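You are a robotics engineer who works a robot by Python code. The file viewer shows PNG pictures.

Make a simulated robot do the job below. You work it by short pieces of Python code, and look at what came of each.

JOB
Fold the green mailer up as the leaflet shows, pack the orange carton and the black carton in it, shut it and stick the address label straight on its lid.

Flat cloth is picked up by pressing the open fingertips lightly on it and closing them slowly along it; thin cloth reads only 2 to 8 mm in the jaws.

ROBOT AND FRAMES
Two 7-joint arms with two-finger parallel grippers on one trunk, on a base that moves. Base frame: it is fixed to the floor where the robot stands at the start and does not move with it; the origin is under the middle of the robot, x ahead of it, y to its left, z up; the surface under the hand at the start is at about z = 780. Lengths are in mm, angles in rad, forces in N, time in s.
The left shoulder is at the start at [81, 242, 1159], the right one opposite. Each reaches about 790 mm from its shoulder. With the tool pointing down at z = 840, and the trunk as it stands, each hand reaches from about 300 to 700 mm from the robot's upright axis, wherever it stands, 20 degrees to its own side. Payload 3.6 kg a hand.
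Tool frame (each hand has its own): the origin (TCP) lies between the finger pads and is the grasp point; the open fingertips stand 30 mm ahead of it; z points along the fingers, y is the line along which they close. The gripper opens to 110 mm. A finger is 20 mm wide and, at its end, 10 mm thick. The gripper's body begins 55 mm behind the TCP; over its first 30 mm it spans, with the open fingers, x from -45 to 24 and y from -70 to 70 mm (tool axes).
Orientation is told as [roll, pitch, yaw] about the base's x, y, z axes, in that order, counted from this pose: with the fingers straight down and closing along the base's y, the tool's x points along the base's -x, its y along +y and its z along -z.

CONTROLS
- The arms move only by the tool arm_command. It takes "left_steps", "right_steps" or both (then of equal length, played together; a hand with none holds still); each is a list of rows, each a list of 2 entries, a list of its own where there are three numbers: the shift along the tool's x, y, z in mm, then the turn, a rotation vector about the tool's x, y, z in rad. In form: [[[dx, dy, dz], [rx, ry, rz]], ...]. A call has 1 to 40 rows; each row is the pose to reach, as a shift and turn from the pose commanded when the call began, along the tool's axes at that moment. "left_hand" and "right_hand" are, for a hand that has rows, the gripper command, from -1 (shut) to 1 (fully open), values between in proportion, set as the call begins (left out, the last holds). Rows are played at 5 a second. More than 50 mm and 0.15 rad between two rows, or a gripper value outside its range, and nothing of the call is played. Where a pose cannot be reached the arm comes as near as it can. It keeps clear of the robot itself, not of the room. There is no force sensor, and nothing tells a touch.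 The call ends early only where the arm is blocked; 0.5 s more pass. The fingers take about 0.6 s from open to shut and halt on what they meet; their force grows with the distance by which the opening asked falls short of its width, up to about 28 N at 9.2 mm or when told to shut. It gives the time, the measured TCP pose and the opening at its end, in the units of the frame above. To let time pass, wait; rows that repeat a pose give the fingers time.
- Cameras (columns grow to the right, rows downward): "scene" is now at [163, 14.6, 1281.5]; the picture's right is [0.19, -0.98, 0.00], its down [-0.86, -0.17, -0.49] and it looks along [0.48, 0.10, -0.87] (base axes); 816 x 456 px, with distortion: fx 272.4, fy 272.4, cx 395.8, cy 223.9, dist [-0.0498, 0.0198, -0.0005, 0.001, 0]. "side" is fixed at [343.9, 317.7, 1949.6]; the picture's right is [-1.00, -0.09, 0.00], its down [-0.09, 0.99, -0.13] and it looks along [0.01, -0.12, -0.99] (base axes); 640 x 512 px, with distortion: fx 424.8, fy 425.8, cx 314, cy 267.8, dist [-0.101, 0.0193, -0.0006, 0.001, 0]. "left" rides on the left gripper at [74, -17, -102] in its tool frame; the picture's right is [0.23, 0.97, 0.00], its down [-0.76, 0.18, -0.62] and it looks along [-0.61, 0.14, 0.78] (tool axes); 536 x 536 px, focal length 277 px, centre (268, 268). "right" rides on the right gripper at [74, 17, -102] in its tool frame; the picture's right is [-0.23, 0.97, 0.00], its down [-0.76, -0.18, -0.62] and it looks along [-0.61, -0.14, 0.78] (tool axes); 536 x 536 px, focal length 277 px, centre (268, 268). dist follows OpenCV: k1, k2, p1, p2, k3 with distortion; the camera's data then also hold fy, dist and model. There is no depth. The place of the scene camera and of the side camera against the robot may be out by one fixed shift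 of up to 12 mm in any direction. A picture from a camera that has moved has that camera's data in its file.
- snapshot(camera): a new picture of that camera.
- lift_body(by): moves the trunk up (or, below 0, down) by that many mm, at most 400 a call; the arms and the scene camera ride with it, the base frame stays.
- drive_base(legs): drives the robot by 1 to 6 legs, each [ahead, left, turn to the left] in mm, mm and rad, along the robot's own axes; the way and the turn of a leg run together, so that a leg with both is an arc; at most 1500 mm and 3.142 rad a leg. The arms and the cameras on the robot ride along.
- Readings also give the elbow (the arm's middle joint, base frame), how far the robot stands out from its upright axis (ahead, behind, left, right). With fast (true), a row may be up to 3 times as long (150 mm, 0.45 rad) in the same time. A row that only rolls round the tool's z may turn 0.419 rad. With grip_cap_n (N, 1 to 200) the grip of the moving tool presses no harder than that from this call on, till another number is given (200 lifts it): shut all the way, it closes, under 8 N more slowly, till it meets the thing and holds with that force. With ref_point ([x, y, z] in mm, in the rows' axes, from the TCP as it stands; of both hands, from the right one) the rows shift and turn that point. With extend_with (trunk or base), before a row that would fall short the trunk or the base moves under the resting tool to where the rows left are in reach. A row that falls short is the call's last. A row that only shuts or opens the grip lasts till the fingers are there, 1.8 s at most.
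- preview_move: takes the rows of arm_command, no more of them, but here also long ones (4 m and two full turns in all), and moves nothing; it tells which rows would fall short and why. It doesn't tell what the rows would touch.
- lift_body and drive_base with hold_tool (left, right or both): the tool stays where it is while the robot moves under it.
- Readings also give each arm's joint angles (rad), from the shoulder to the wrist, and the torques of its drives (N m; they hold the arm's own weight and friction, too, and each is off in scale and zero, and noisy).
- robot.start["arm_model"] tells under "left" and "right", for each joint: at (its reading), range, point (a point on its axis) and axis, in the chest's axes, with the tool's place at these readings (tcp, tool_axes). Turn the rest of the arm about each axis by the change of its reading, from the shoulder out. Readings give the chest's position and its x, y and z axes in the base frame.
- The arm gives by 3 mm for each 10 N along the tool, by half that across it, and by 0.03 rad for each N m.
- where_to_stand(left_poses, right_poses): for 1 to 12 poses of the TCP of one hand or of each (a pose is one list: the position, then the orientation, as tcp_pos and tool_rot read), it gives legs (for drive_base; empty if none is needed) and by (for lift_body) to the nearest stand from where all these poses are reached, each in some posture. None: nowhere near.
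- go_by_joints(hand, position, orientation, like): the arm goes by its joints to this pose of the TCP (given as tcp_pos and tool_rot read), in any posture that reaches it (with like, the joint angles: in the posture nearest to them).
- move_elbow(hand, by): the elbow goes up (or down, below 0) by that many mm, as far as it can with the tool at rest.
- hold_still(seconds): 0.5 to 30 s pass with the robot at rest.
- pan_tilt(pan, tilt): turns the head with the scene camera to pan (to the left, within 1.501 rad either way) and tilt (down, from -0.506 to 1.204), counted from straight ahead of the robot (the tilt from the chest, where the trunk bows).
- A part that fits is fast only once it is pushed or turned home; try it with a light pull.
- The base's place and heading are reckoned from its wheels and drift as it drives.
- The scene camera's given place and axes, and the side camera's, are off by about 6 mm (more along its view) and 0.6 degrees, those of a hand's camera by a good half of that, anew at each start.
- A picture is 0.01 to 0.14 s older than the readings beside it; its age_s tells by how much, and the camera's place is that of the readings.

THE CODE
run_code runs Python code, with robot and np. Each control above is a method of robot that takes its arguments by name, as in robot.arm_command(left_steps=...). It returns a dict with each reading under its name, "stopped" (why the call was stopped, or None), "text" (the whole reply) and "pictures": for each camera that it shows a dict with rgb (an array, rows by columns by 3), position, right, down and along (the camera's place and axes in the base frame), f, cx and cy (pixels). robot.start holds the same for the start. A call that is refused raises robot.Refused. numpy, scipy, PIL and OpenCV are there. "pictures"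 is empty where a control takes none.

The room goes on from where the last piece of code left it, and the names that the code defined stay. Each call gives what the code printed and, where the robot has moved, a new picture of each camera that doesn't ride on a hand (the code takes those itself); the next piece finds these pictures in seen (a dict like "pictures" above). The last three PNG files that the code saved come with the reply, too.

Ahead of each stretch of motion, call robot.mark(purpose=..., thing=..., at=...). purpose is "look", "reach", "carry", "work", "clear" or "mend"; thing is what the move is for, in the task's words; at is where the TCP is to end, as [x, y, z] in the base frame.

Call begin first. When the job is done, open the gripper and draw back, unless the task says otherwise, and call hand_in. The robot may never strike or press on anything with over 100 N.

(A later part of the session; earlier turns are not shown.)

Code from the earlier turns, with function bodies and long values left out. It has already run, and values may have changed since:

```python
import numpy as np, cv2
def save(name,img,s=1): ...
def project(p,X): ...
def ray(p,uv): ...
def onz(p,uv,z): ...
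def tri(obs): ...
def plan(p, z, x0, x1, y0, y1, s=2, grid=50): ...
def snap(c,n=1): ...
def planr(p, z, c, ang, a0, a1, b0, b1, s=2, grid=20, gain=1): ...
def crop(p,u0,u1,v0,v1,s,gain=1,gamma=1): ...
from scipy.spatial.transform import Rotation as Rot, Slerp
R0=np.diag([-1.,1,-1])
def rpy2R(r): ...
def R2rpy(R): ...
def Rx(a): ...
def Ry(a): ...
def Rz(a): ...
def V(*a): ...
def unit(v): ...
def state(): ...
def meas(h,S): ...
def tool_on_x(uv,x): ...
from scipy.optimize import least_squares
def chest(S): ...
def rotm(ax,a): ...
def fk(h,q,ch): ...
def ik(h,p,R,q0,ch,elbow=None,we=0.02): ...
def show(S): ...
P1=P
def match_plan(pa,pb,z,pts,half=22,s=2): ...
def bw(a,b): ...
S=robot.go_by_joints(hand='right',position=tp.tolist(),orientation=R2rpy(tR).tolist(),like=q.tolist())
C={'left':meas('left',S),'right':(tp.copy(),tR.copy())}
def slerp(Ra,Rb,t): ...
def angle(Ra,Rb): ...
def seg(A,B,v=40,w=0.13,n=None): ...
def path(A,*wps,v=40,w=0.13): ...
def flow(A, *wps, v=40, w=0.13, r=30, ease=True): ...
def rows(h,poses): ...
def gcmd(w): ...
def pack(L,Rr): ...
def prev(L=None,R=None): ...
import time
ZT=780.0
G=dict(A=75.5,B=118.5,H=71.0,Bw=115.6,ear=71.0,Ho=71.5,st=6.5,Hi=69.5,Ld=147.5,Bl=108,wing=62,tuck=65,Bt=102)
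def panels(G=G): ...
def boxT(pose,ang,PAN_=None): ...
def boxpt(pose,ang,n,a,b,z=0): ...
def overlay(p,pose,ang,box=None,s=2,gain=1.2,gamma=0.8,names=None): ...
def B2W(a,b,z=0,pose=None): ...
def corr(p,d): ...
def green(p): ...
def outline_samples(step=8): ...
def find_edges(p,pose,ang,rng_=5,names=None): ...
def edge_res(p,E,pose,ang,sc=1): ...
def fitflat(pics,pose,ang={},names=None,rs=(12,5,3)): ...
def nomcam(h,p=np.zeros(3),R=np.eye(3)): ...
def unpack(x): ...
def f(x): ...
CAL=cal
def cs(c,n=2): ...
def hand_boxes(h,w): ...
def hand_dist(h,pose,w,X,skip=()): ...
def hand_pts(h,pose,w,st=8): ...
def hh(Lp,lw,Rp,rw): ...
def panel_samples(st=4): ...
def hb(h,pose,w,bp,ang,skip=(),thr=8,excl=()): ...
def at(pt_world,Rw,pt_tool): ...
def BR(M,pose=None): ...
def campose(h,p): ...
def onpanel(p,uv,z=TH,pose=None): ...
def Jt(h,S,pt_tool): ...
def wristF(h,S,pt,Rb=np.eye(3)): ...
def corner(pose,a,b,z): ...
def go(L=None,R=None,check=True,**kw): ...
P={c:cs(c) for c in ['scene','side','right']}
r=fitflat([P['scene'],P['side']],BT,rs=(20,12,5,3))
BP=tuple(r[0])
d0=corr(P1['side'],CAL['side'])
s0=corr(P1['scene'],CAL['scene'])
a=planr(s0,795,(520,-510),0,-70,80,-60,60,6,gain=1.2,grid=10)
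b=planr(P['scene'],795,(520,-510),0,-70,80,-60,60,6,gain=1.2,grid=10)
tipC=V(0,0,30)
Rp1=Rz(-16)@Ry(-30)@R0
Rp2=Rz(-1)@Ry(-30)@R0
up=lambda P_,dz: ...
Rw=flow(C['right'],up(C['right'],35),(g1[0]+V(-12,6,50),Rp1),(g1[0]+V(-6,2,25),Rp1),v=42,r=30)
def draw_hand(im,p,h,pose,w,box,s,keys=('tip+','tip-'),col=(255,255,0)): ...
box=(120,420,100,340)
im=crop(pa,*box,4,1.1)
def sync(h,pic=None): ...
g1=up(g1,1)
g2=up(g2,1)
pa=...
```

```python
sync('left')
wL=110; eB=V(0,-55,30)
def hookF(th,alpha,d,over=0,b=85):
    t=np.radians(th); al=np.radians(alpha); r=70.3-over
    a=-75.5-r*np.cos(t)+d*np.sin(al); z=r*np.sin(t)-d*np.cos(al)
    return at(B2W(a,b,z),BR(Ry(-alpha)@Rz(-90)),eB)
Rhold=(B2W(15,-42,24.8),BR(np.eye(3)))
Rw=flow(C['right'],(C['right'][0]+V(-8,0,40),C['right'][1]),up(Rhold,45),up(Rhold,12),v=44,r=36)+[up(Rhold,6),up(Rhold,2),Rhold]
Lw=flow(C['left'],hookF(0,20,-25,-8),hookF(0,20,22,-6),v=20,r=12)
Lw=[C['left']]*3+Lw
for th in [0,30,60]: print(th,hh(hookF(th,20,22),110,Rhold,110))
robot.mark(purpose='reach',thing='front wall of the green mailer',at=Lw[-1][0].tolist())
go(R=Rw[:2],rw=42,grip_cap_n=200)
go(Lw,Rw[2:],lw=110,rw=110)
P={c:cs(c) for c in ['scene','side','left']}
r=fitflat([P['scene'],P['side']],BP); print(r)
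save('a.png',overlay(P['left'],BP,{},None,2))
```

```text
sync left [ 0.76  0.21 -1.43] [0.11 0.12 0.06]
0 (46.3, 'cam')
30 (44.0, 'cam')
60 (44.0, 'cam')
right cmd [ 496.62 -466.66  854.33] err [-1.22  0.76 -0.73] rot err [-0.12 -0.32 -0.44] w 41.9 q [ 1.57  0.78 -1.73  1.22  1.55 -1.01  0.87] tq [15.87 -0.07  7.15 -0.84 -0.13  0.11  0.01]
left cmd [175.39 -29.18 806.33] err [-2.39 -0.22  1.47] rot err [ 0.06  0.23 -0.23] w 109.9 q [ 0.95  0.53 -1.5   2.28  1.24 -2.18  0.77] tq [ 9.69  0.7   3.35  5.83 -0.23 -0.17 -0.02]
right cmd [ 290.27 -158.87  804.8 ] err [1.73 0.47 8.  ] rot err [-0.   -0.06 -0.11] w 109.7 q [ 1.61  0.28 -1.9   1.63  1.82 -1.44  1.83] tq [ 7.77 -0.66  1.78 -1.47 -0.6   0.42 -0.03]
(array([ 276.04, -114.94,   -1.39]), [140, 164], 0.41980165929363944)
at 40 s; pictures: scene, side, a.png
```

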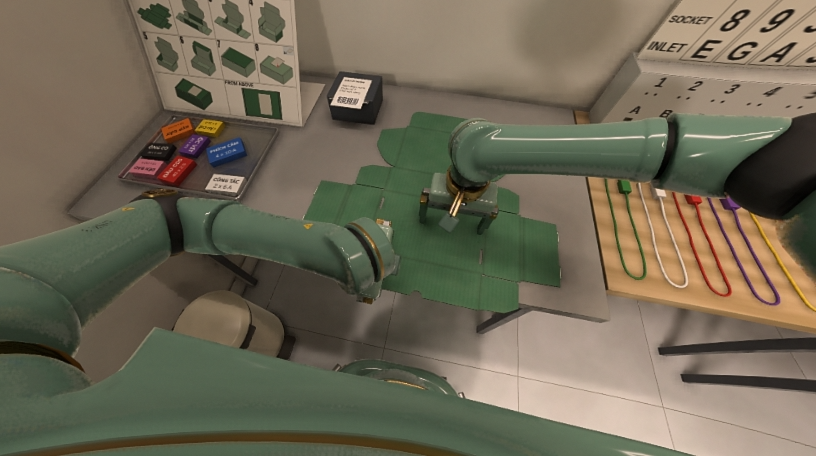

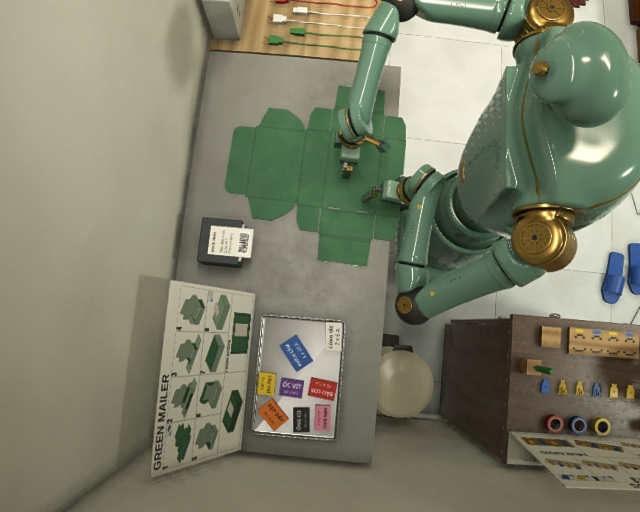

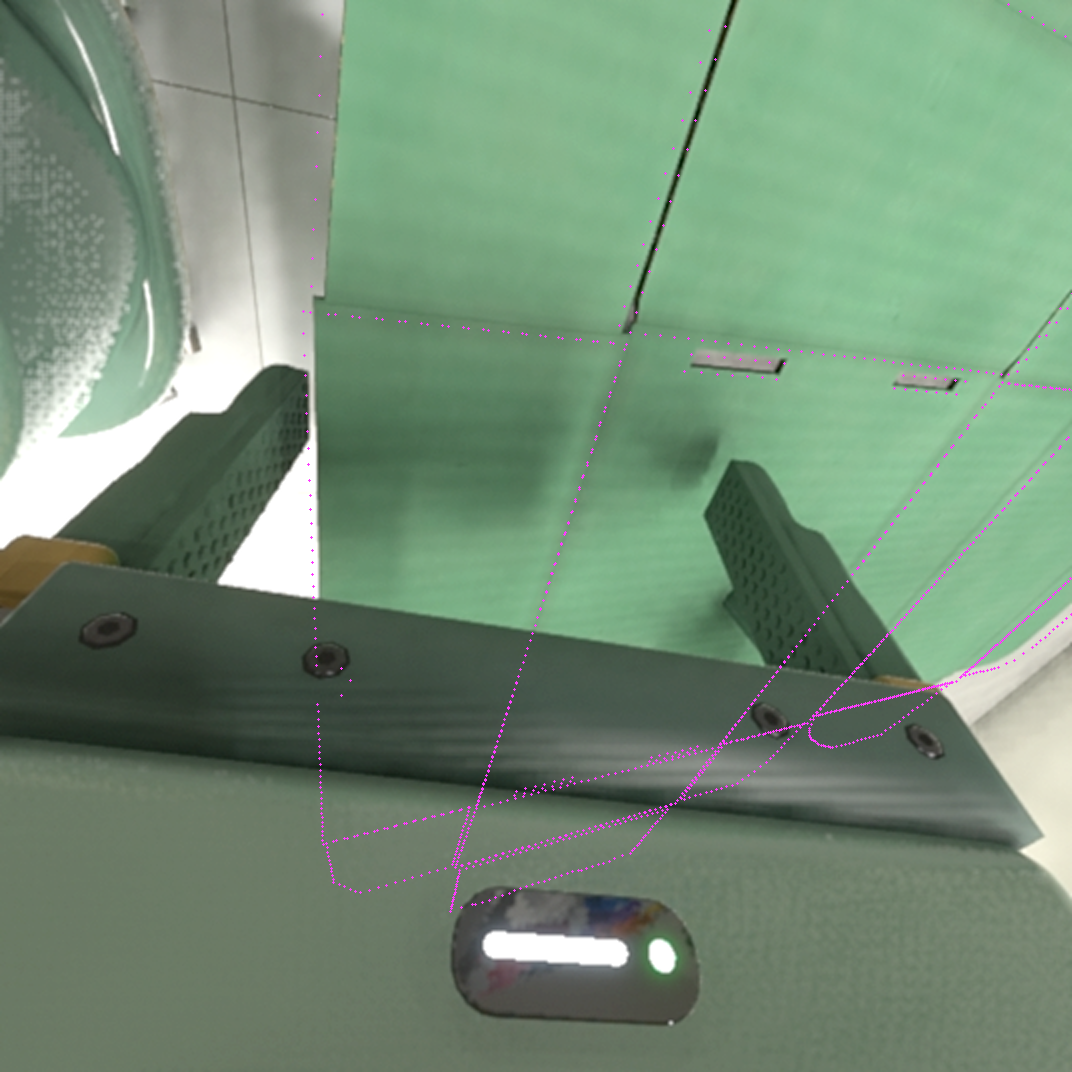

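```python
BP=(276.1,-115.3,-1.4)
sync('left',P['left'])
tq0=np.array(S['left_joint torques'])
robot.mark(purpose='work',thing='front wall of the green mailer',at=hookF(35,20,22,3)[0].tolist())
Lw=[hookF(0,20,22,1)]+[hookF(th,20,22,3) for th in [5,13,24,35]]
go(Lw)
pa=cs('left',1); print(wristF('left',S,V(0,-55,8)))
save('a.png',overlay(pa,BP,{'F':38},None,2))
```

```text
sync left [-1.32 -1.    0.55] [ 0.15  0.18 -0.27]
left cmd [196.52 -28.33 844.93] err [-2.82  2.33 -3.83] rot err [ 0.52  0.28 -0.21] w 109.9 q [ 1.05  0.53 -1.44  2.3   1.43 -2.26  0.81] tq [14.43 -0.86  5.59  3.9  -1.19 -0.64  0.18]
[ 5.89 -0.98]
at 42 s; pictures: scene, side, a.png
```

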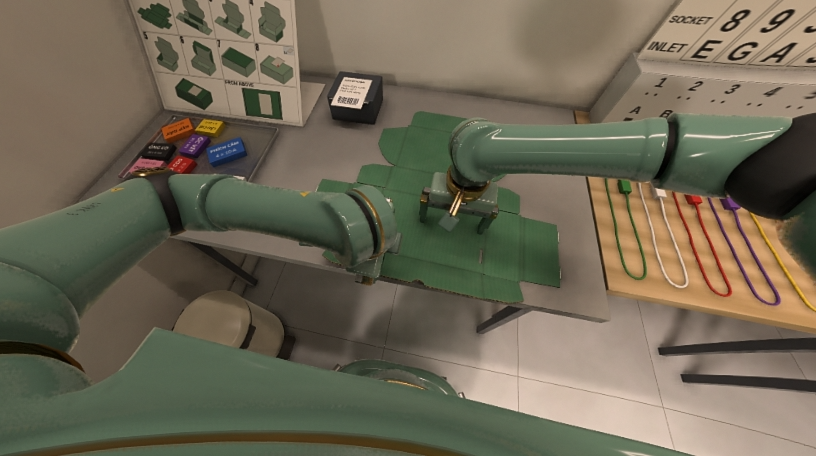

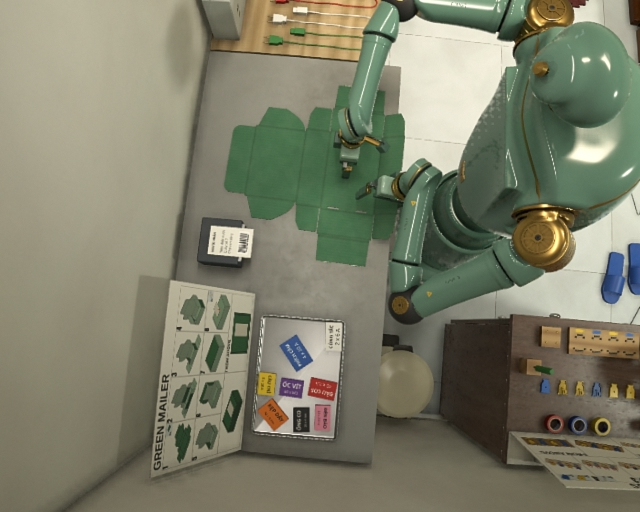

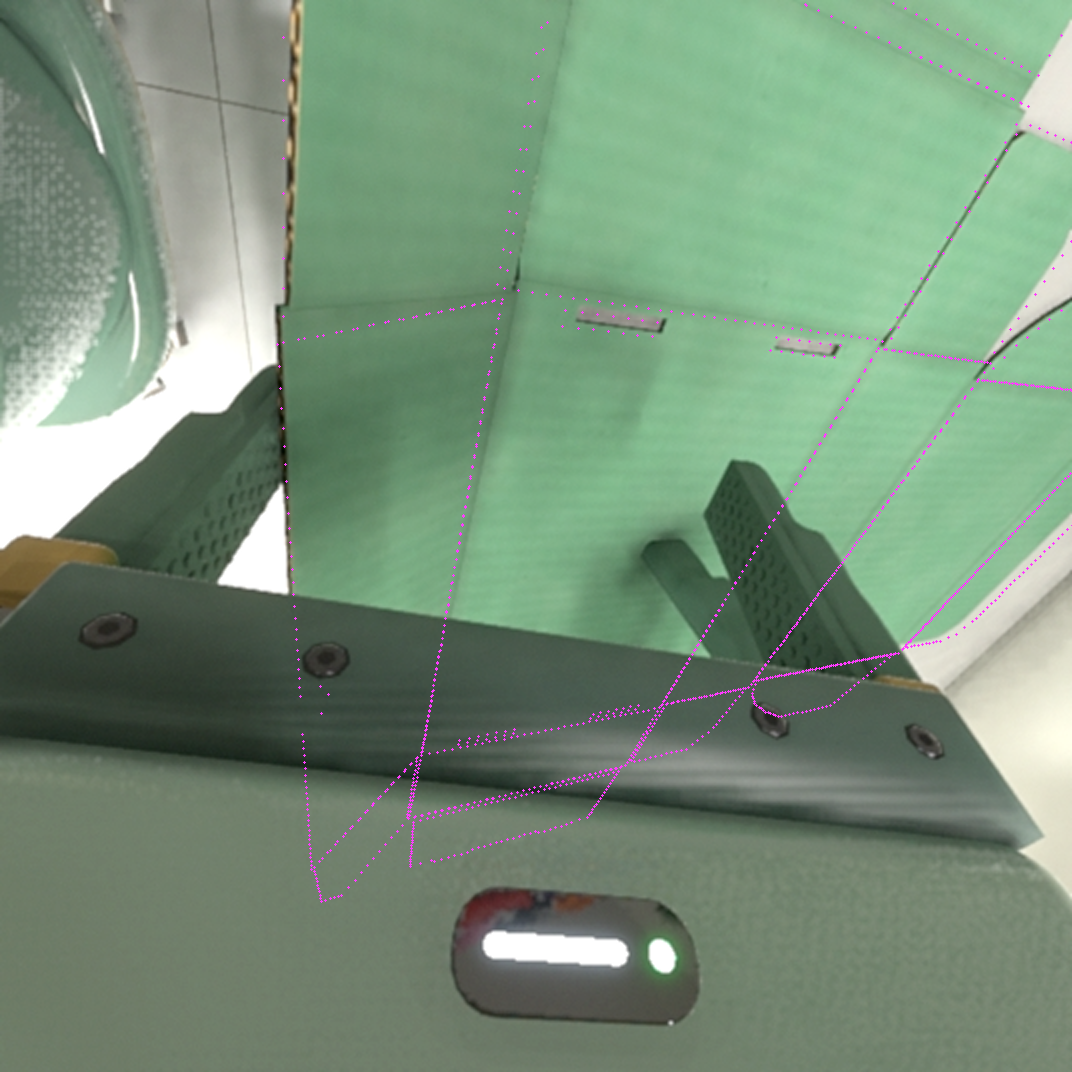

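```python
J=Jt('left',S,V(0,-55,10)); dt=np.array(S['left_joint torques'])-tq0
W=np.array([1/1.0,1/1.0,1/.6,1/.6,1/.12,1/.12,1/.08])
F=np.linalg.lstsq(J*W[:,None],dt*W,rcond=None)[0]; print('F on wall',F,dt,J@F)
def fit3(obs,pose,ang,free,posefree=(0,1,2),verbose=True):
    # obs: (picture, uv, panel, (a,b[,z]))
    pose=list(pose); ang=dict(ang)
    def un(x):
        po=list(pose); an=dict(ang)
        for i,k in enumerate(posefree): po[k]=x[i]
        for i,k in enumerate(free): an[k]=x[len(posefree)+i]
        return po,an
    def f(x):
        po,an=un(x); T=boxT(po,an)
        return np.concatenate([project(p,T[n][0]@V(*(tuple(ab)+(0,))[:3])+T[n][1])-np.array(uv) for p,uv,n,ab in obs])
    s=least_squares(f,[pose[k] for k in posefree]+[ang.get(k,0) for k in free],loss='soft_l1')
    po,an=un(s.x)
    if verbose: print(np.array(po),{k:round(float(v),1) for k,v in an.items()},'res',s.fun.round(1))
    return tuple(po),an
def px(u,v,s=2,box=(0,0,0,0)): return (box[0]+(u+.5)/s-.5,box[2]+(v+.5)/s-.5)
P={c:cs(c) for c in ['scene','side']}
r=fitflat([P['scene'],P['side']],BP,names=['T','WL','WR','IL','IR','eKL','eKR']); print(r)
fit3([(pa,px(283,307),'F',(-145.8,117.5)),(pa,px(517,288),'F',(-76,117.5)),(pa,px(621,322),'base',(-40.3,113.5)),(pa,px(807,347),'base',(40.3,113.5))],BP,{'F':30},['F'])
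```

```text
F on wall [ 5.22 -2.2   2.21] [ 4.74 -1.56  2.24 -1.93 -0.96 -0.47  0.2 ] [ 2.3  -0.47  2.04 -0.5  -1.12 -0.41  0.11]
(array([ 277.49, -114.71,   -1.99]), [99, 132], 0.3249818330567902)
[ 275.62 -116.27   -3.34] {'F': 34.7} res [-0.1  0.2 -0.8 -0.1  0.3 -0.6  1.9  2.7]
at 42 s; pictures: none, as the robot has not moved
```

```python
BP=(277.3,-115.3,-2.2)
def tipF(th,r,alpha,b=85,off=1.2):
    t=np.radians(th)
    return at(B2W(-75.5-r*np.cos(t)-off*np.sin(t),b,1.2+r*np.sin(t)-off*np.cos(t)),BR(Ry(-alpha)@Rz(-90)),eB)
Lw=[hookF(46,19,20,3),hookF(57,17,17,3),hookF(68,14,14,2),tipF(80,58,10),tipF(92,58,6),tipF(103,58,2),tipF(113,58,0),tipF(121,58,0),tipF(124,58,0)]
Rh2=up(C['right'],-2.5)
robot.mark(purpose='work',thing='front wall of the green mailer',at=Lw[-1][0].tolist())
go(Lw,[Rh2])
pa=cs('left',1); tq1=np.array(S['left_joint torques']); J=Jt('left',S,eB)
go([tipF(105,58,0),tipF(85,58,0),tipF(70,58,0)])
pb=cs('left',1); dt=tq1-np.array(S['left_joint torques'])
print('F',np.linalg.lstsq(J*W[:,None],dt*W,rcond=None)[0])
P={c:cs(c) for c in ['scene','side']}
r=fitflat([P['scene'],P['side']],BP,names=['T','WL','WR','IL','IR','eKL','eKR']); print(r); BP=tuple(r[0])
save('a.png',np.hstack([overlay(pa,BP,{'F':120},(60,460,0,360),2),overlay(pb,BP,{'F':90},(60,460,0,360),2)]))
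save('b.png',overlay(P['scene'],BP,{'F':90},(280,600,90,340),4))
```

```text
left cmd [291.49 -30.78 859.96] err [-1.19 -0.62 -0.76] rot err [ 0.05 -0.06 -0.22] w 109.9 q [ 1.21  0.42 -1.25  1.78  1.86 -2.16  0.38] tq [16.06  0.09  5.17  3.61 -0.62 -0.15  0.03]
right cmd [ 290.27 -158.87  802.3 ] err [ 3.03  0.97 10.5 ] rot err [-0.01 -0.4  -0.56] w 109.7 q [ 1.61  0.28 -1.9   1.62  1.82 -1.44  1.84] tq [ 5.36 -1.9   0.08 -0.07 -0.05  0.65 -0.18]
left cmd [239.13 -28.77 865.29] err [ 0.87 -0.23 -1.79] rot err [-0.   -0.11 -0.05] w 109.9 q [ 1.2   0.48 -1.3   1.99  1.9  -2.18  0.56] tq [14.16 -0.11  4.74  3.14 -0.15 -0.23 -0.02]
F [ 2.72 -1.28  0.84]
(array([ 277.53, -114.44,   -1.96]), [71, 124], 0.307151959349813)
at 46 s; pictures: scene, side, a.png, b.png
```

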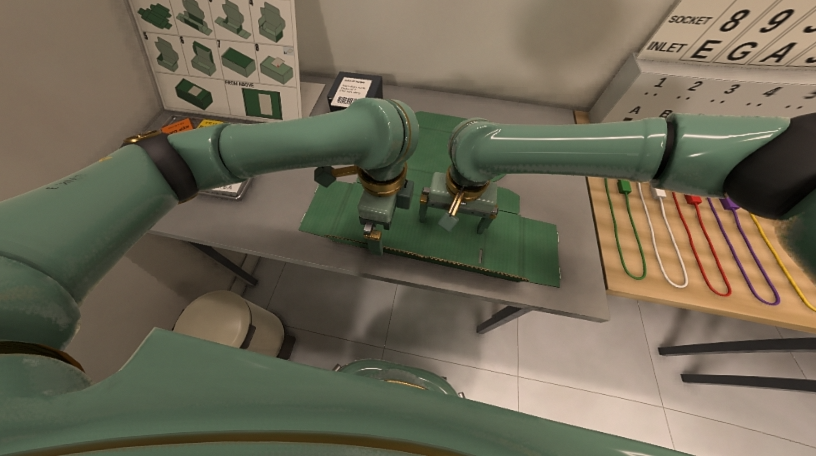

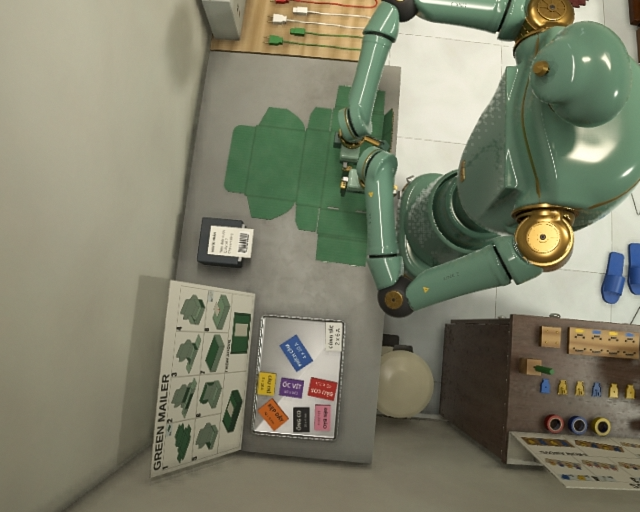

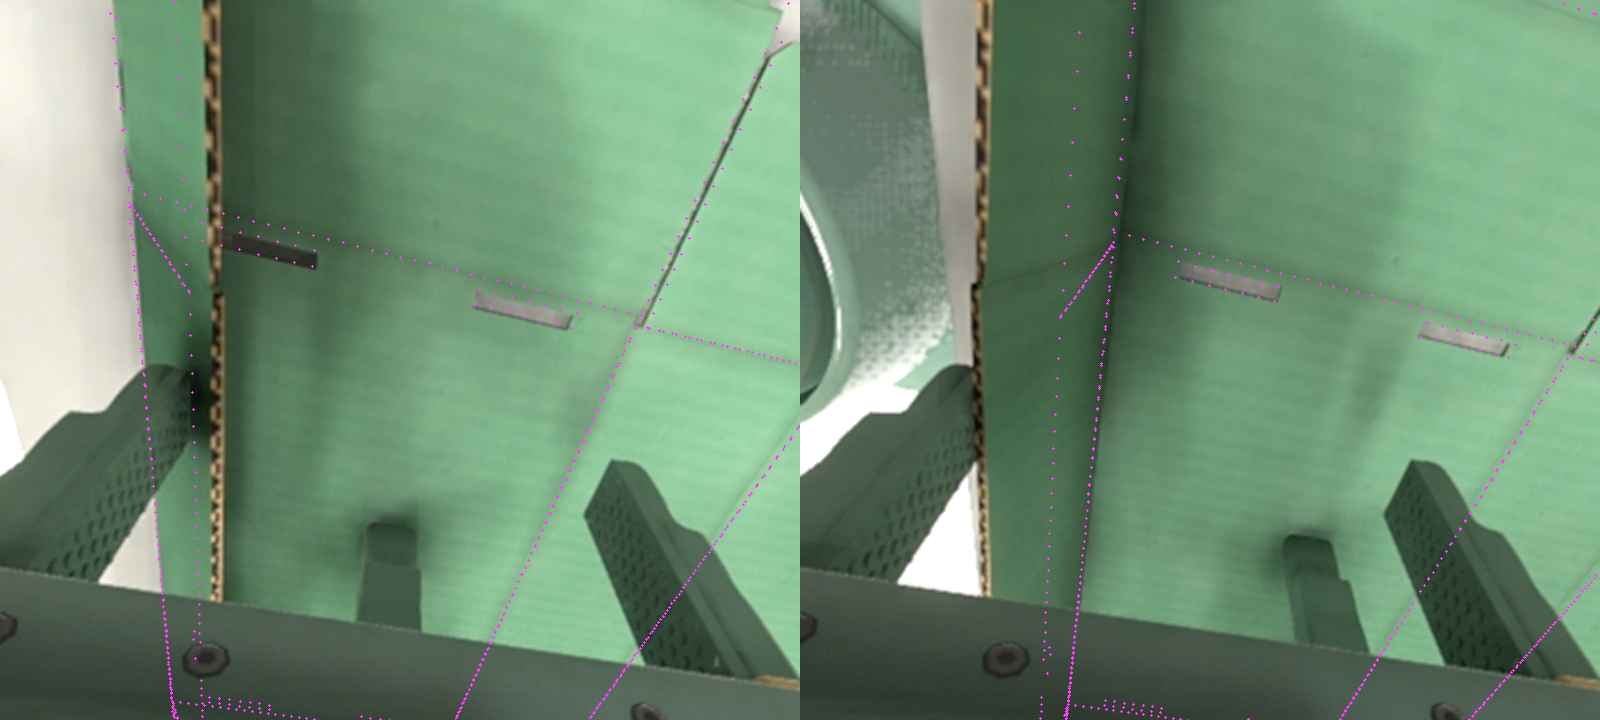

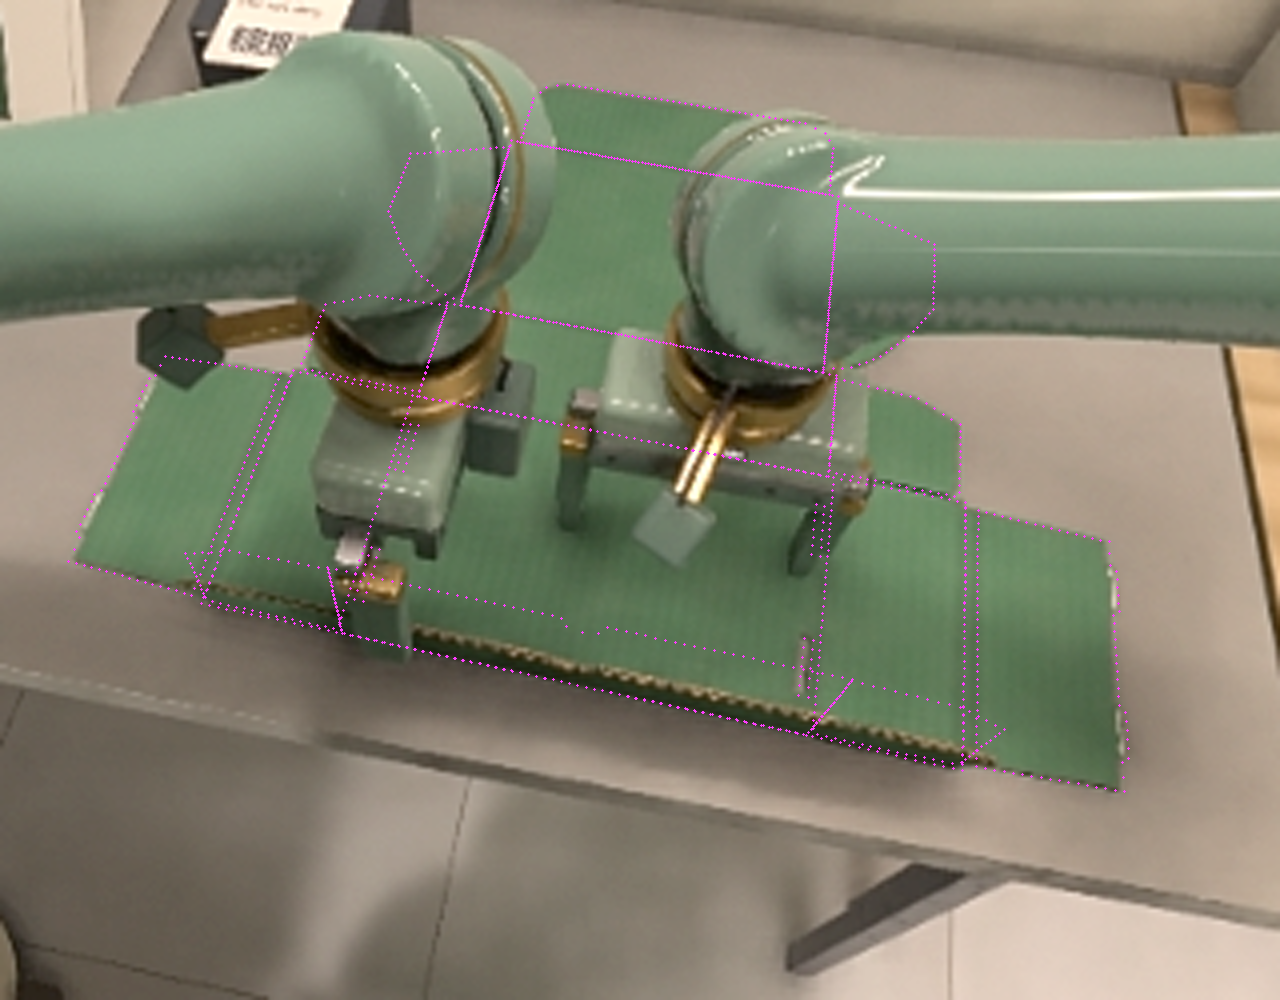

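```python
b0=(60,460,0,360)
fit3([(pa,px(223,294,2,b0),'F',(-145.8,117,0)),(pa,px(523,311,2,b0),'base',(40.3,112.8))],BP,{'F':120},['F'],posefree=(0,1))
fit3([(pb,px(982-800,285,2,b0),'F',(-145.8,117,0)),(pb,px(1230-800,281,2,b0),'base',(-40.3,112.8)),(pb,px(1463-800,340,2,b0),'base',(40.3,112.8))],BP,{'F':70},['F'],posefree=(0,1))
Lp=campose('left',pb)
for th in (66,68,70,72): print(th,hb('left',Lp,110,BP,{'F':th},thr=10))
save('a.png',np.hstack([crop(pb,90,190,120,300,6,1.2,0.7),crop(pa,110,210,120,300,6,1.2,0.7)]))
```

```text
[ 277.05 -115.79   -1.96] {'F': 125.8} res [ 0.  -0.4 -0.   0.6]
[ 277.88 -114.21   -1.96] {'F': 77.2} res [-0.2  1.1 -0.6 -0.4  3.3 -0.6]
66 [('F', 'tip-', -4.3)]
68 [('F', 'tip-', -5.8)]
70 [('F', 'tip-', -5.5)]
72 [('F', 'tip-', -4.2)]
at 46 s; pictures: a.png
```

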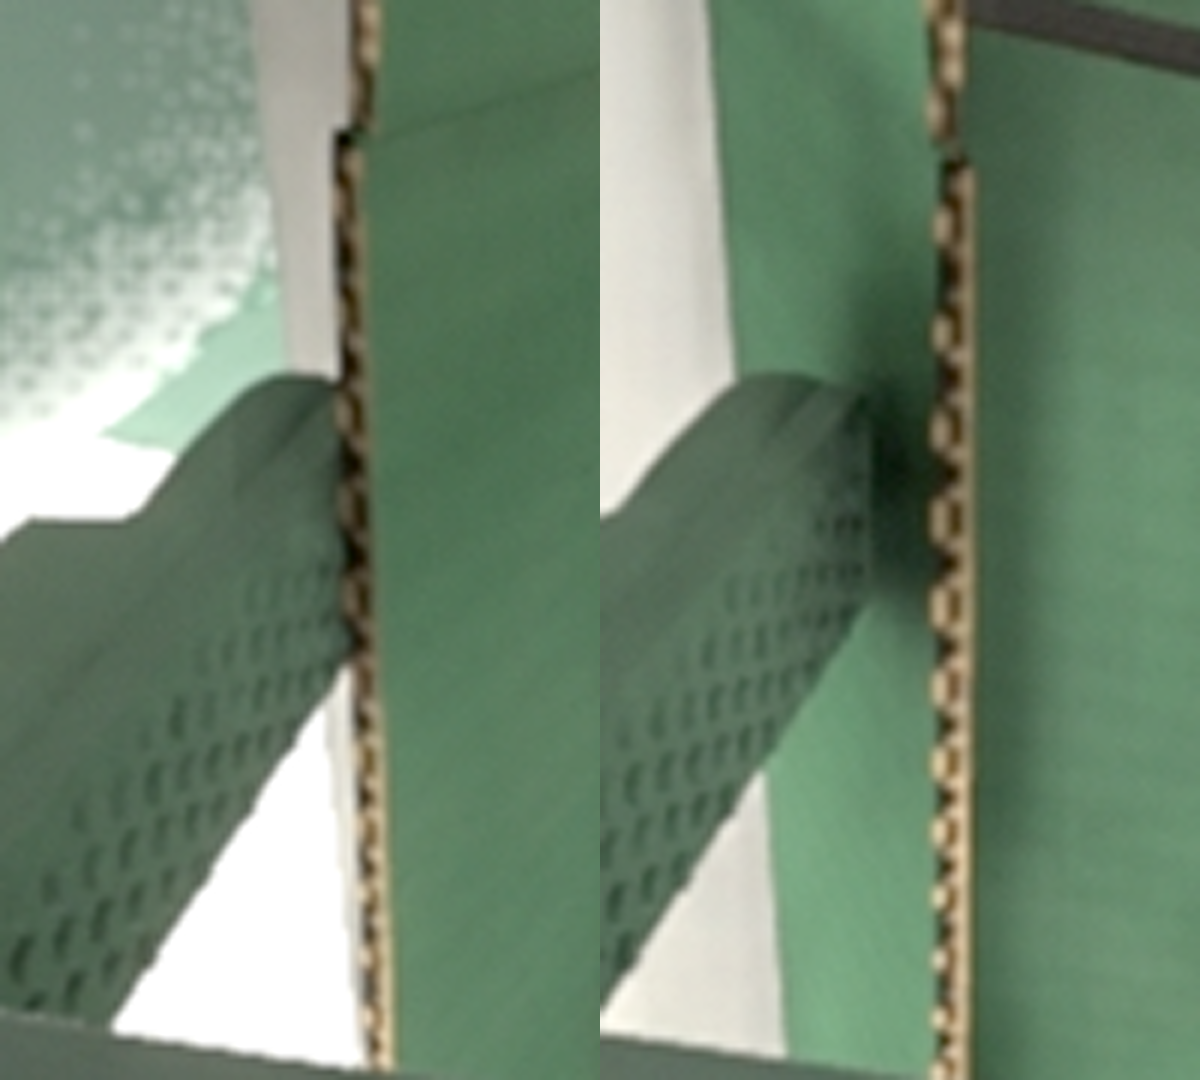

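```python
BP=(277.4,-115,-2.0)
Lw=[tipF(th,58,0) for th in [90,110,126,137,143,144]]
robot.mark(purpose='work',thing='front wall of the green mailer',at=Lw[-1][0].tolist())
go(Lw)
pa=cs('left',1); tq1=np.array(S['left_joint torques']); J=Jt('left',S,eB)
go([tipF(125,58,0),tipF(100,58,0),tipF(74,60,0)])
pb=cs('left',1); dt=tq1-np.array(S['left_joint torques'])
print('F',np.linalg.lstsq(J*W[:,None],dt*W,rcond=None)[0])
save('a.png',np.hstack([overlay(pa,BP,{'F':145},(60,460,0,360),2),overlay(pb,BP,{'F':90},(60,460,0,360),2)]))
```

```text
left cmd [306.07 -30.95 846.26] err [-0.77 -0.05  3.74] rot err [-0.2   0.87  0.15] w 109.9 q [ 1.18  0.39 -1.21  1.69  1.83 -2.16  0.31] tq [15.47  0.97  4.34  1.44 -1.3  -0.6  -0.01]
left cmd [242.2  -28.72 868.54] err [ 0.7   1.12 -0.24] rot err [-0.01 -0.29  0.21] w 109.9 q [ 1.2   0.48 -1.29  1.99  1.9  -2.2   0.57] tq [14.67 -0.01  4.2   3.72  0.04 -0.13  0.05]
F [ 5.69  0.27 -4.22]
at 48 s; pictures: scene, side, a.png
```

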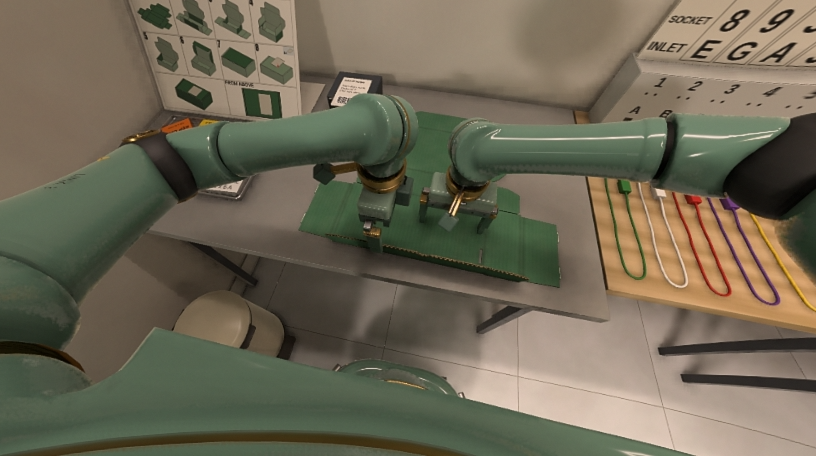

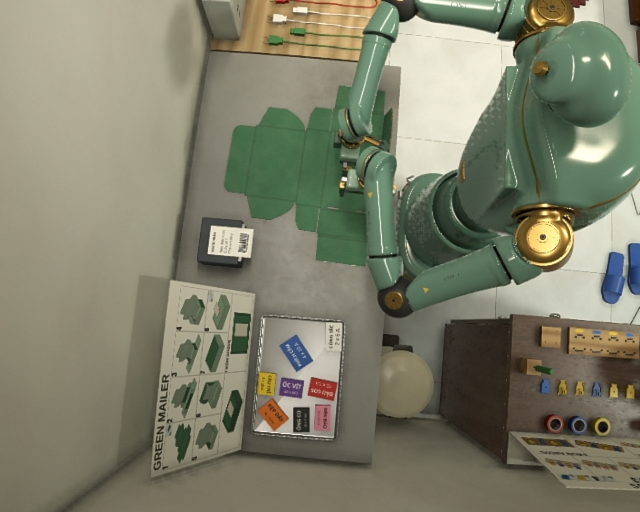

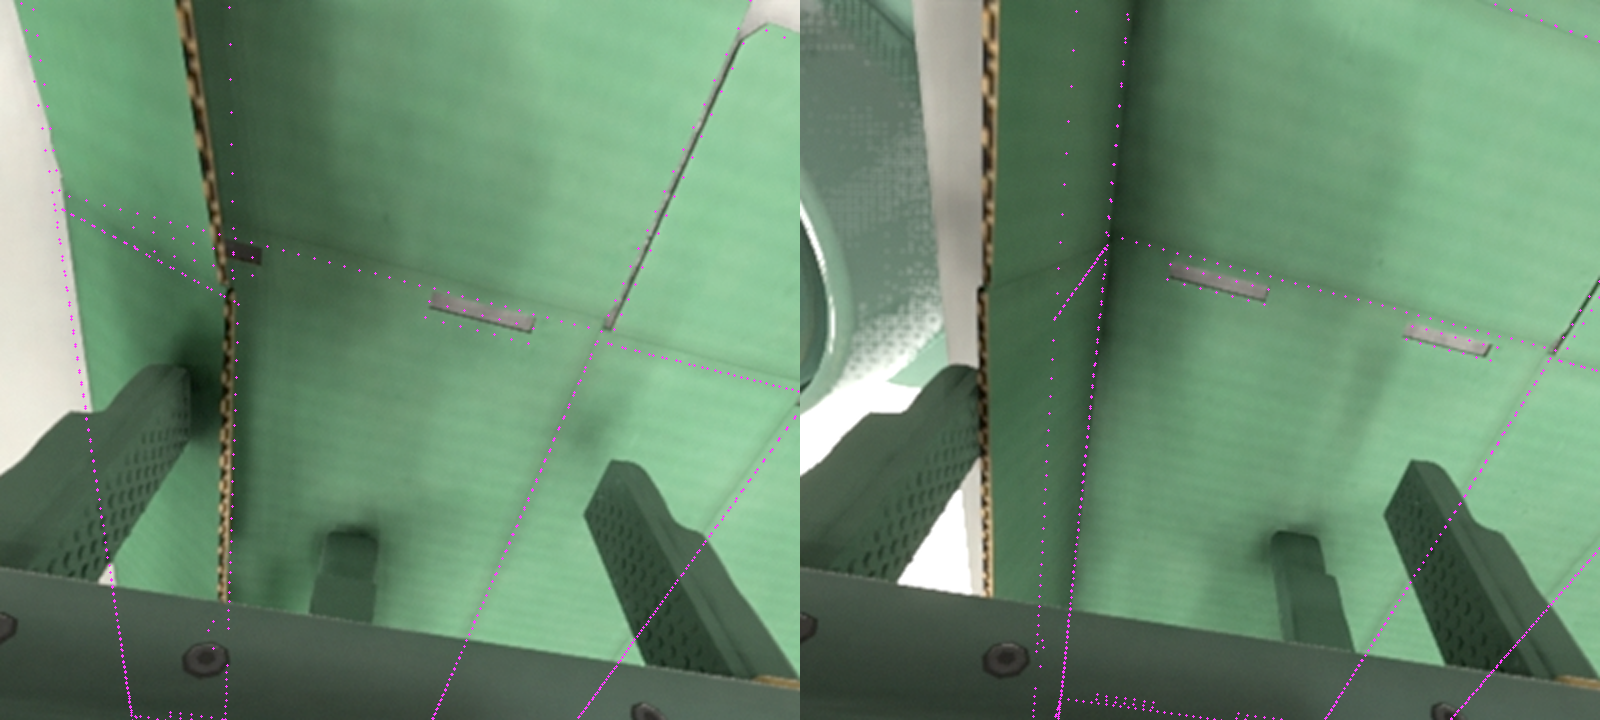

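```python
fit3([(pb,px(989-800,289,2,b0),'F',(-145.8,117,0)),(pb,px(1219-800,281,2,b0),'base',(-40.3,112.8)),(pb,px(1447-800,340,2,b0),'base',(40.3,112.8))],BP,{'F':70},['F'],posefree=(0,1))
fit3([(pa,px(234,291,2,b0),'F',(-145.8,117,0)),(pa,px(482,311,2,b0),'base',(40.3,112.8))],BP,{'F':140},['F'],posefree=(0,1))
tgt=at(B2W(-100,90,85),C['left'][1],eB)
robot.mark(purpose='clear',thing='front wall of the green mailer',at=tgt[0].tolist())
go(seg(C['left'],tgt,n=2))
pb=cs('left',1); P={c:cs(c) for c in ['scene','side']}
save('a.png',overlay(pb,BP,{'F':60},(60,460,0,360),3))
save('b.png',overlay(P['scene'],BP,{'F':60},(280,600,90,340),4))
```

```text
[ 277.04 -114.07   -2.  ] {'F': 79.6} res [-0.2  0.7 -0.8 -0.4  2.6 -0.3]
[ 277.73 -113.27   -2.  ] {'F': 143.8} res [-0.1 -0.8  0.1  2.4]
left cmd [235.57 -23.48 895.  ] err [ 0.73  1.28 -0.7 ] rot err [-0.01 -0.17  0.21] w 109.9 q [ 1.28  0.51 -1.31  2.05  2.   -2.21  0.63] tq [14.25  0.32  4.43  2.82  0.09 -0.06 -0.04]
at 49 s; pictures: scene, side, a.png, b.png
```

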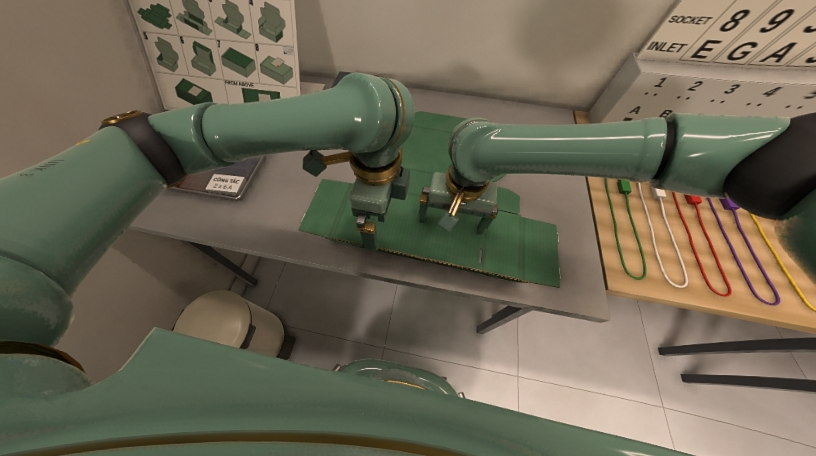

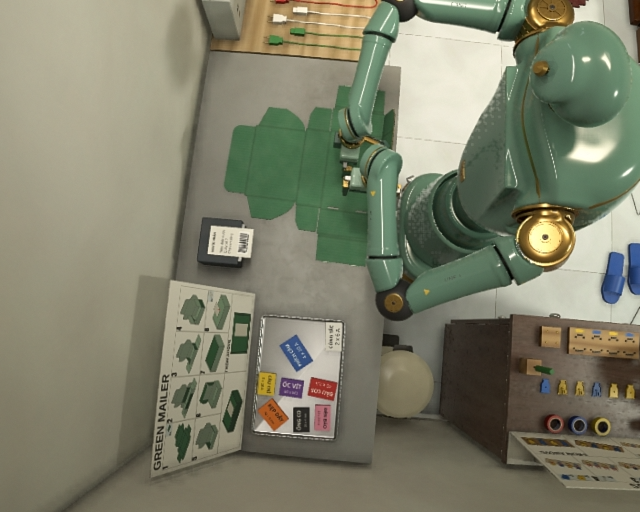

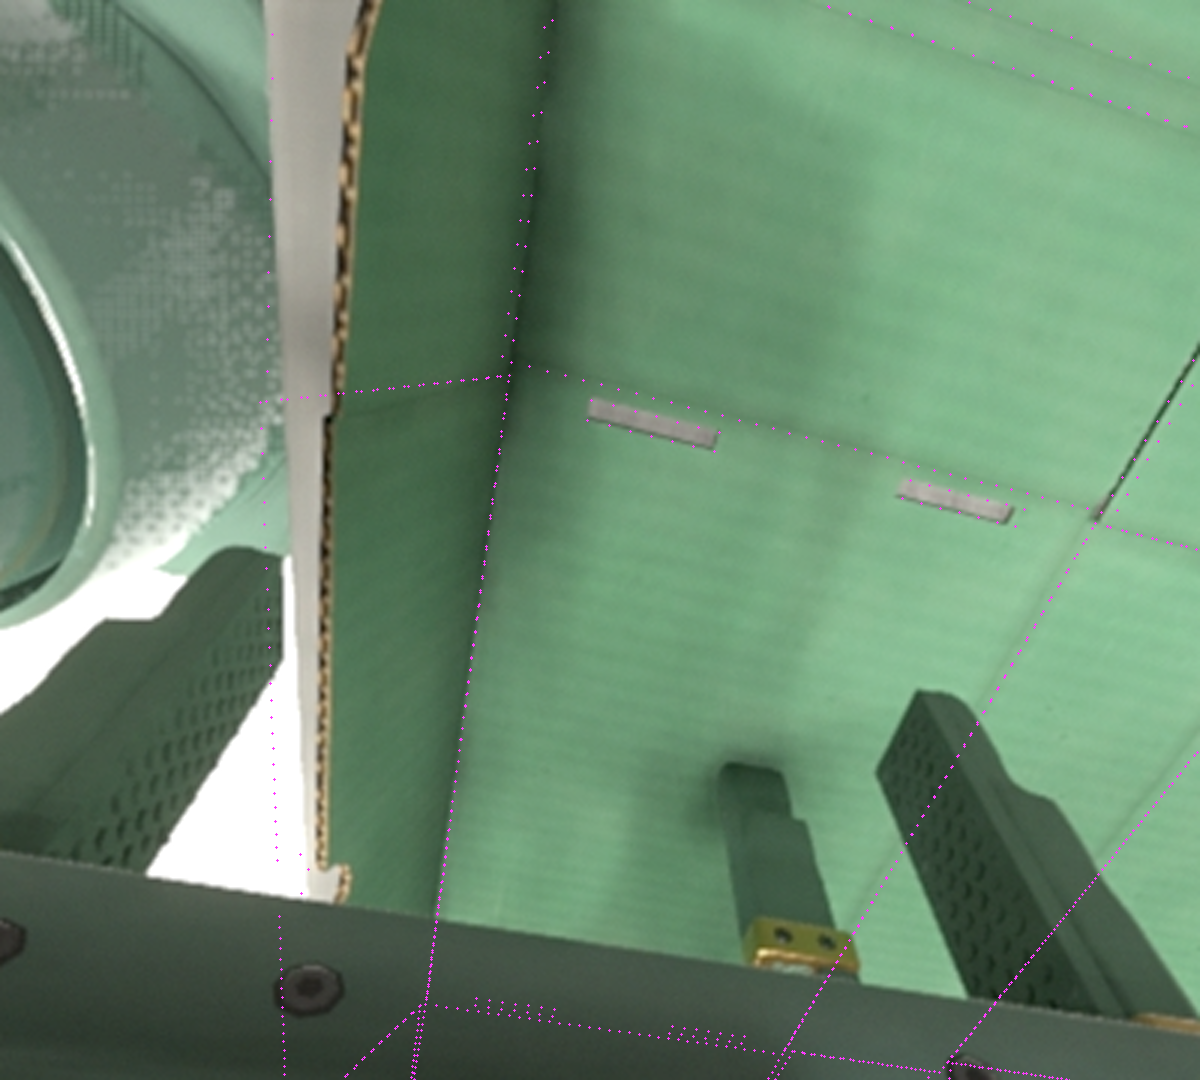

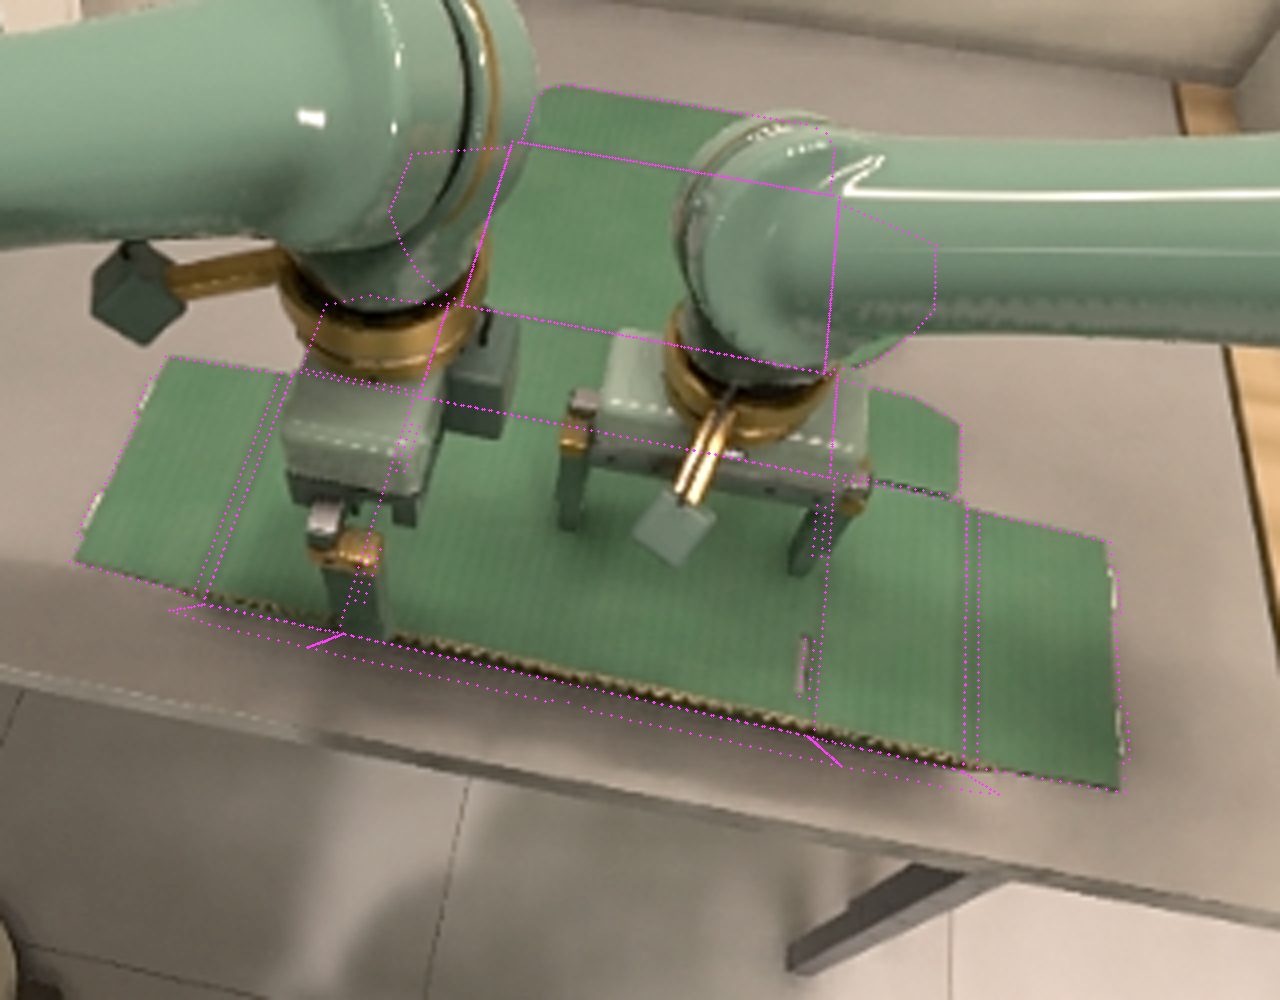

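```python
fit3([(pb,px(334,416,3,b0),'F',(-145.8,117,0)),(pb,px(652,424,3,b0),'base',(-40.3,112.8)),(pb,px(954,501,3,b0),'base',(40.3,112.8))],BP,{'F':70},['F'],posefree=(0,1))
TH=2.3
G.update(Bw=116.3,B=118.8,ear=70.3); PAN=panels(G); OS=outline_samples(); PS=panel_samples(2.5)
from scipy.optimize import minimize
KL={n:0.65e-3*L for n,L in dict(F=232,K=232,lid=216,T=204,eFL=66,eFR=66,eKL=66,eKR=66,OL=151,OR=151,SL=146,SR=146,IL=146,IR=146,WL=140,WR=140).items()}  # N m / rad
AREA={n:abs(cv2.contourArea(np.array(PAN[n][3],np.float32))) for n in PAN}; CEN={n:PS[n].mean(0) for n in PAN}
def subT(pose,ang,names):
    T={'base':(Rz(pose[2]),V(pose[0],pose[1],ZT+TH))}
    def get(n):
        if n in T: return T[n]
        par,hp,ax,_=PAN[n]; Rp,tp=get(par); Rh=rotm(V(ax[0],ax[1],0),np.radians(ang.get(n,0))); h=V(hp[0],hp[1],-TH/2)
        T[n]=(Rp@Rh,tp+Rp@(h-Rh@h)); return T[n]
    for n in names: get(n)
    return T
def boxT(pose,ang,PAN_=None): return subT(pose,ang,PAN.keys())
def sim(hands,pose,ang,amax,free,touch,lim={},step=2.0,keys=('tip+','tip-','fing+','fing-','palm','box','cam'),moving=None,verbose=True):
    # hands: {h:[(pose,w),...]} lists of equal length; frictionless spring model
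    ang=dict(ang); amax=dict(amax); out=[]; n=len(next(iter(hands.values()))); moving=moving or touch
    for i in range(1,n):
        m=max(1,int(np.ceil(max(max(np.linalg.norm(H[i][0][0]-H[i-1][0][0])+abs(H[i][1]-H[i-1][1])/2+60*angle(H[i][0][1],H[i-1][0][1]) for H in hands.values())/step,1))))
        for j in range(1,m+1):
            t=j/m; hs=[]
            for h,H in hands.items():
                p=H[i-1][0][0]*(1-t)+H[i][0][0]*t; R=slerp(H[i-1][0][1],H[i][0][1],t); w=H[i-1][1]*(1-t)+H[i][1]*t
                hs.append((h,p,R,hand_boxes(h,w)))
            T=subT(pose,ang,touch); near=[]
            for nme in touch:
                X=PS[nme]@T[nme][0].T+T[nme][1]
                for h,p,R,B in hs:
                    Y=(X-p)@R
                    for k in keys:
                        d=np.maximum(B[k][:,0]-Y,Y-B[k][:,1]); sel=np.linalg.norm(np.maximum(d,0),axis=1)<14
                        if sel.any(): near.append((nme,PS[nme][sel],p,R,B[k],h[0]+':'+k))
            def E(x,rep=False):
                an=dict(ang); an.update(zip(free,x)); T=subT(pose,an,set(touch)|set(moving)); e=0; cont=[]
                for k in free: e+=0.5*KL[k]*1000*np.radians(an[k]-0.49*amax.get(k,0))**2
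                for nme in moving: e+=AREA[nme]*0.45e-6*9.81*(T[nme][0]@CEN[nme]+T[nme][1])[2]
                for nme,q,p,R,b,k in near:
                    Y=(q@T[nme][0].T+T[nme][1]-p)@R; d=np.maximum(b[:,0]-Y,Y-b[:,1]); dd=(np.linalg.norm(np.maximum(d,0),axis=1)+np.minimum(d.max(1),0)); pen=TH/2+0.3-dd.min()
                    if pen>0: e+=0.5*6*pen**2; cont.append((nme,k,round(6*pen,1),q[dd.argmin()][:2].round(0).tolist()))
                for nme in touch:
                    if nme[0]=='e':
                        pl=np.array(PAN[nme][3])[:3]; zz=(np.c_[pl,np.full(3,-TH/2)]@T[nme][0].T+T[nme][1])[1:,2].min()-ZT-TH
                        if an.get(nme,0)>8 and an.get(PAN[nme][0],0)>45 and zz<0: e+=0.5*3*zz**2
                return cont if rep else e
            x0=np.array([ang.get(k,0) for k in free],float)
            bd=[(max(x-7,lim.get(k,(0,180))[0]),min(x+7,lim.get(k,(0,180))[1])) for x,k in zip(x0,free)]
            s=minimize(E,x0,method='L-BFGS-B',bounds=bd,options=dict(maxiter=25,eps=0.05))
            ang.update(zip(free,s.x))
            for k in free: amax[k]=max(amax.get(k,0),ang[k])
        out.append(dict(ang))
        if verbose: print(i,{k:int(round(ang[k])) for k in free},E(s.x,True))
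    return out,amax
def HP(a,b,z,yaw,M=np.eye(3),pt=(0,0,30)): return at(B2W(a,b,z),BR(M@Rz(yaw)),pt)
def earF(s,w=52):
    # s=+1 left, -1 right; way of the inner pad's tip edge
    pA=(0,s*w/2,30); Y=lambda y:-s*y
    pts=[(-120,160,32,62),(-95,160,32,62),(-70,156,32,62),(-52,146,32,62),(-43,132,32,64),(-41,116,32,70),(-43,100,32,79),(-47,87,32,87),(-49,80,32,90)]
    return [HP(a,s*b,z,Y(y),pt=pA) for a,b,z,y in pts]
wE=52; way=earF(1,wE)
t0=time.time()
o,am=sim({'left':[(p,wE) for p in way]+[(way[-1],30),(way[-1],20),(way[-1],12)]},BP,{'F':71},{'F':144},['F','eFL'],['F','eFL'])
print(time.time()-t0)
```

```text
[ 276.38 -114.51   -2.  ] {'F': 73.0} res [-0.3  1.2 -0.5 -0.7  2.3 -0.4]
1 {'F': 76, 'eFL': 21} [('eFL', 'l:fing+', np.float64(0.3), [-142.0, 160.0])]
2 {'F': 79, 'eFL': 44} [('eFL', 'l:fing+', np.float64(0.5), [-138.0, 169.0])]
3 {'F': 78, 'eFL': 65} [('eFL', 'l:fing+', np.float64(0.6), [-140.0, 165.0])]
4 {'F': 83, 'eFL': 83} [('F', 'l:fing-', np.float64(0.6), [-146.0, 100.0]), ('eFL', 'l:fing+', np.float64(0.8), [-137.0, 161.0])]
5 {'F': 82, 'eFL': 105} [('F', 'l:fing-', np.float64(1.0), [-146.0, 90.0]), ('eFL', 'l:tip+', np.float64(1.2), [-102.0, 159.0])]
6 {'F': 77, 'eFL': 124} [('F', 'l:fing-', np.float64(1.2), [-146.0, 82.0]), ('eFL', 'l:tip+', np.float64(1.5), [-100.0, 164.0])]
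7 {'F': 72, 'eFL': 138} [('F', 'l:fing-', np.float64(0.3), [-146.0, 75.0]), ('eFL', 'l:tip+', np.float64(1.3), [-97.0, 171.0])]
8 {'F': 70, 'eFL': 143} [('F', 'l:fing-', np.float64(0.2), [-146.0, 84.0]), ('eFL', 'l:tip+', np.float64(1.6), [-94.0, 174.0])]
9 {'F': 79, 'eFL': 156} [('F', 'l:fing-', np.float64(1.2), [-146.0, 86.0]), ('eFL', 'l:tip+', np.float64(1.5), [-104.0, 166.0])]
10 {'F': 83, 'eFL': 164} [('F', 'l:fing-', np.float64(1.1), [-146.0, 75.0]), ('eFL', 'l:tip+', np.float64(1.5), [-104.0, 164.0])]
11 {'F': 87, 'eFL': 171} [('F', 'l:fing-', np.float64(1.2), [-146.0, 84.0]), ('eFL', 'l:tip+', np.float64(1.6), [-107.0, 164.0])]
11.410980463027954
at 49 s; pictures: none, as the robot has not moved
```

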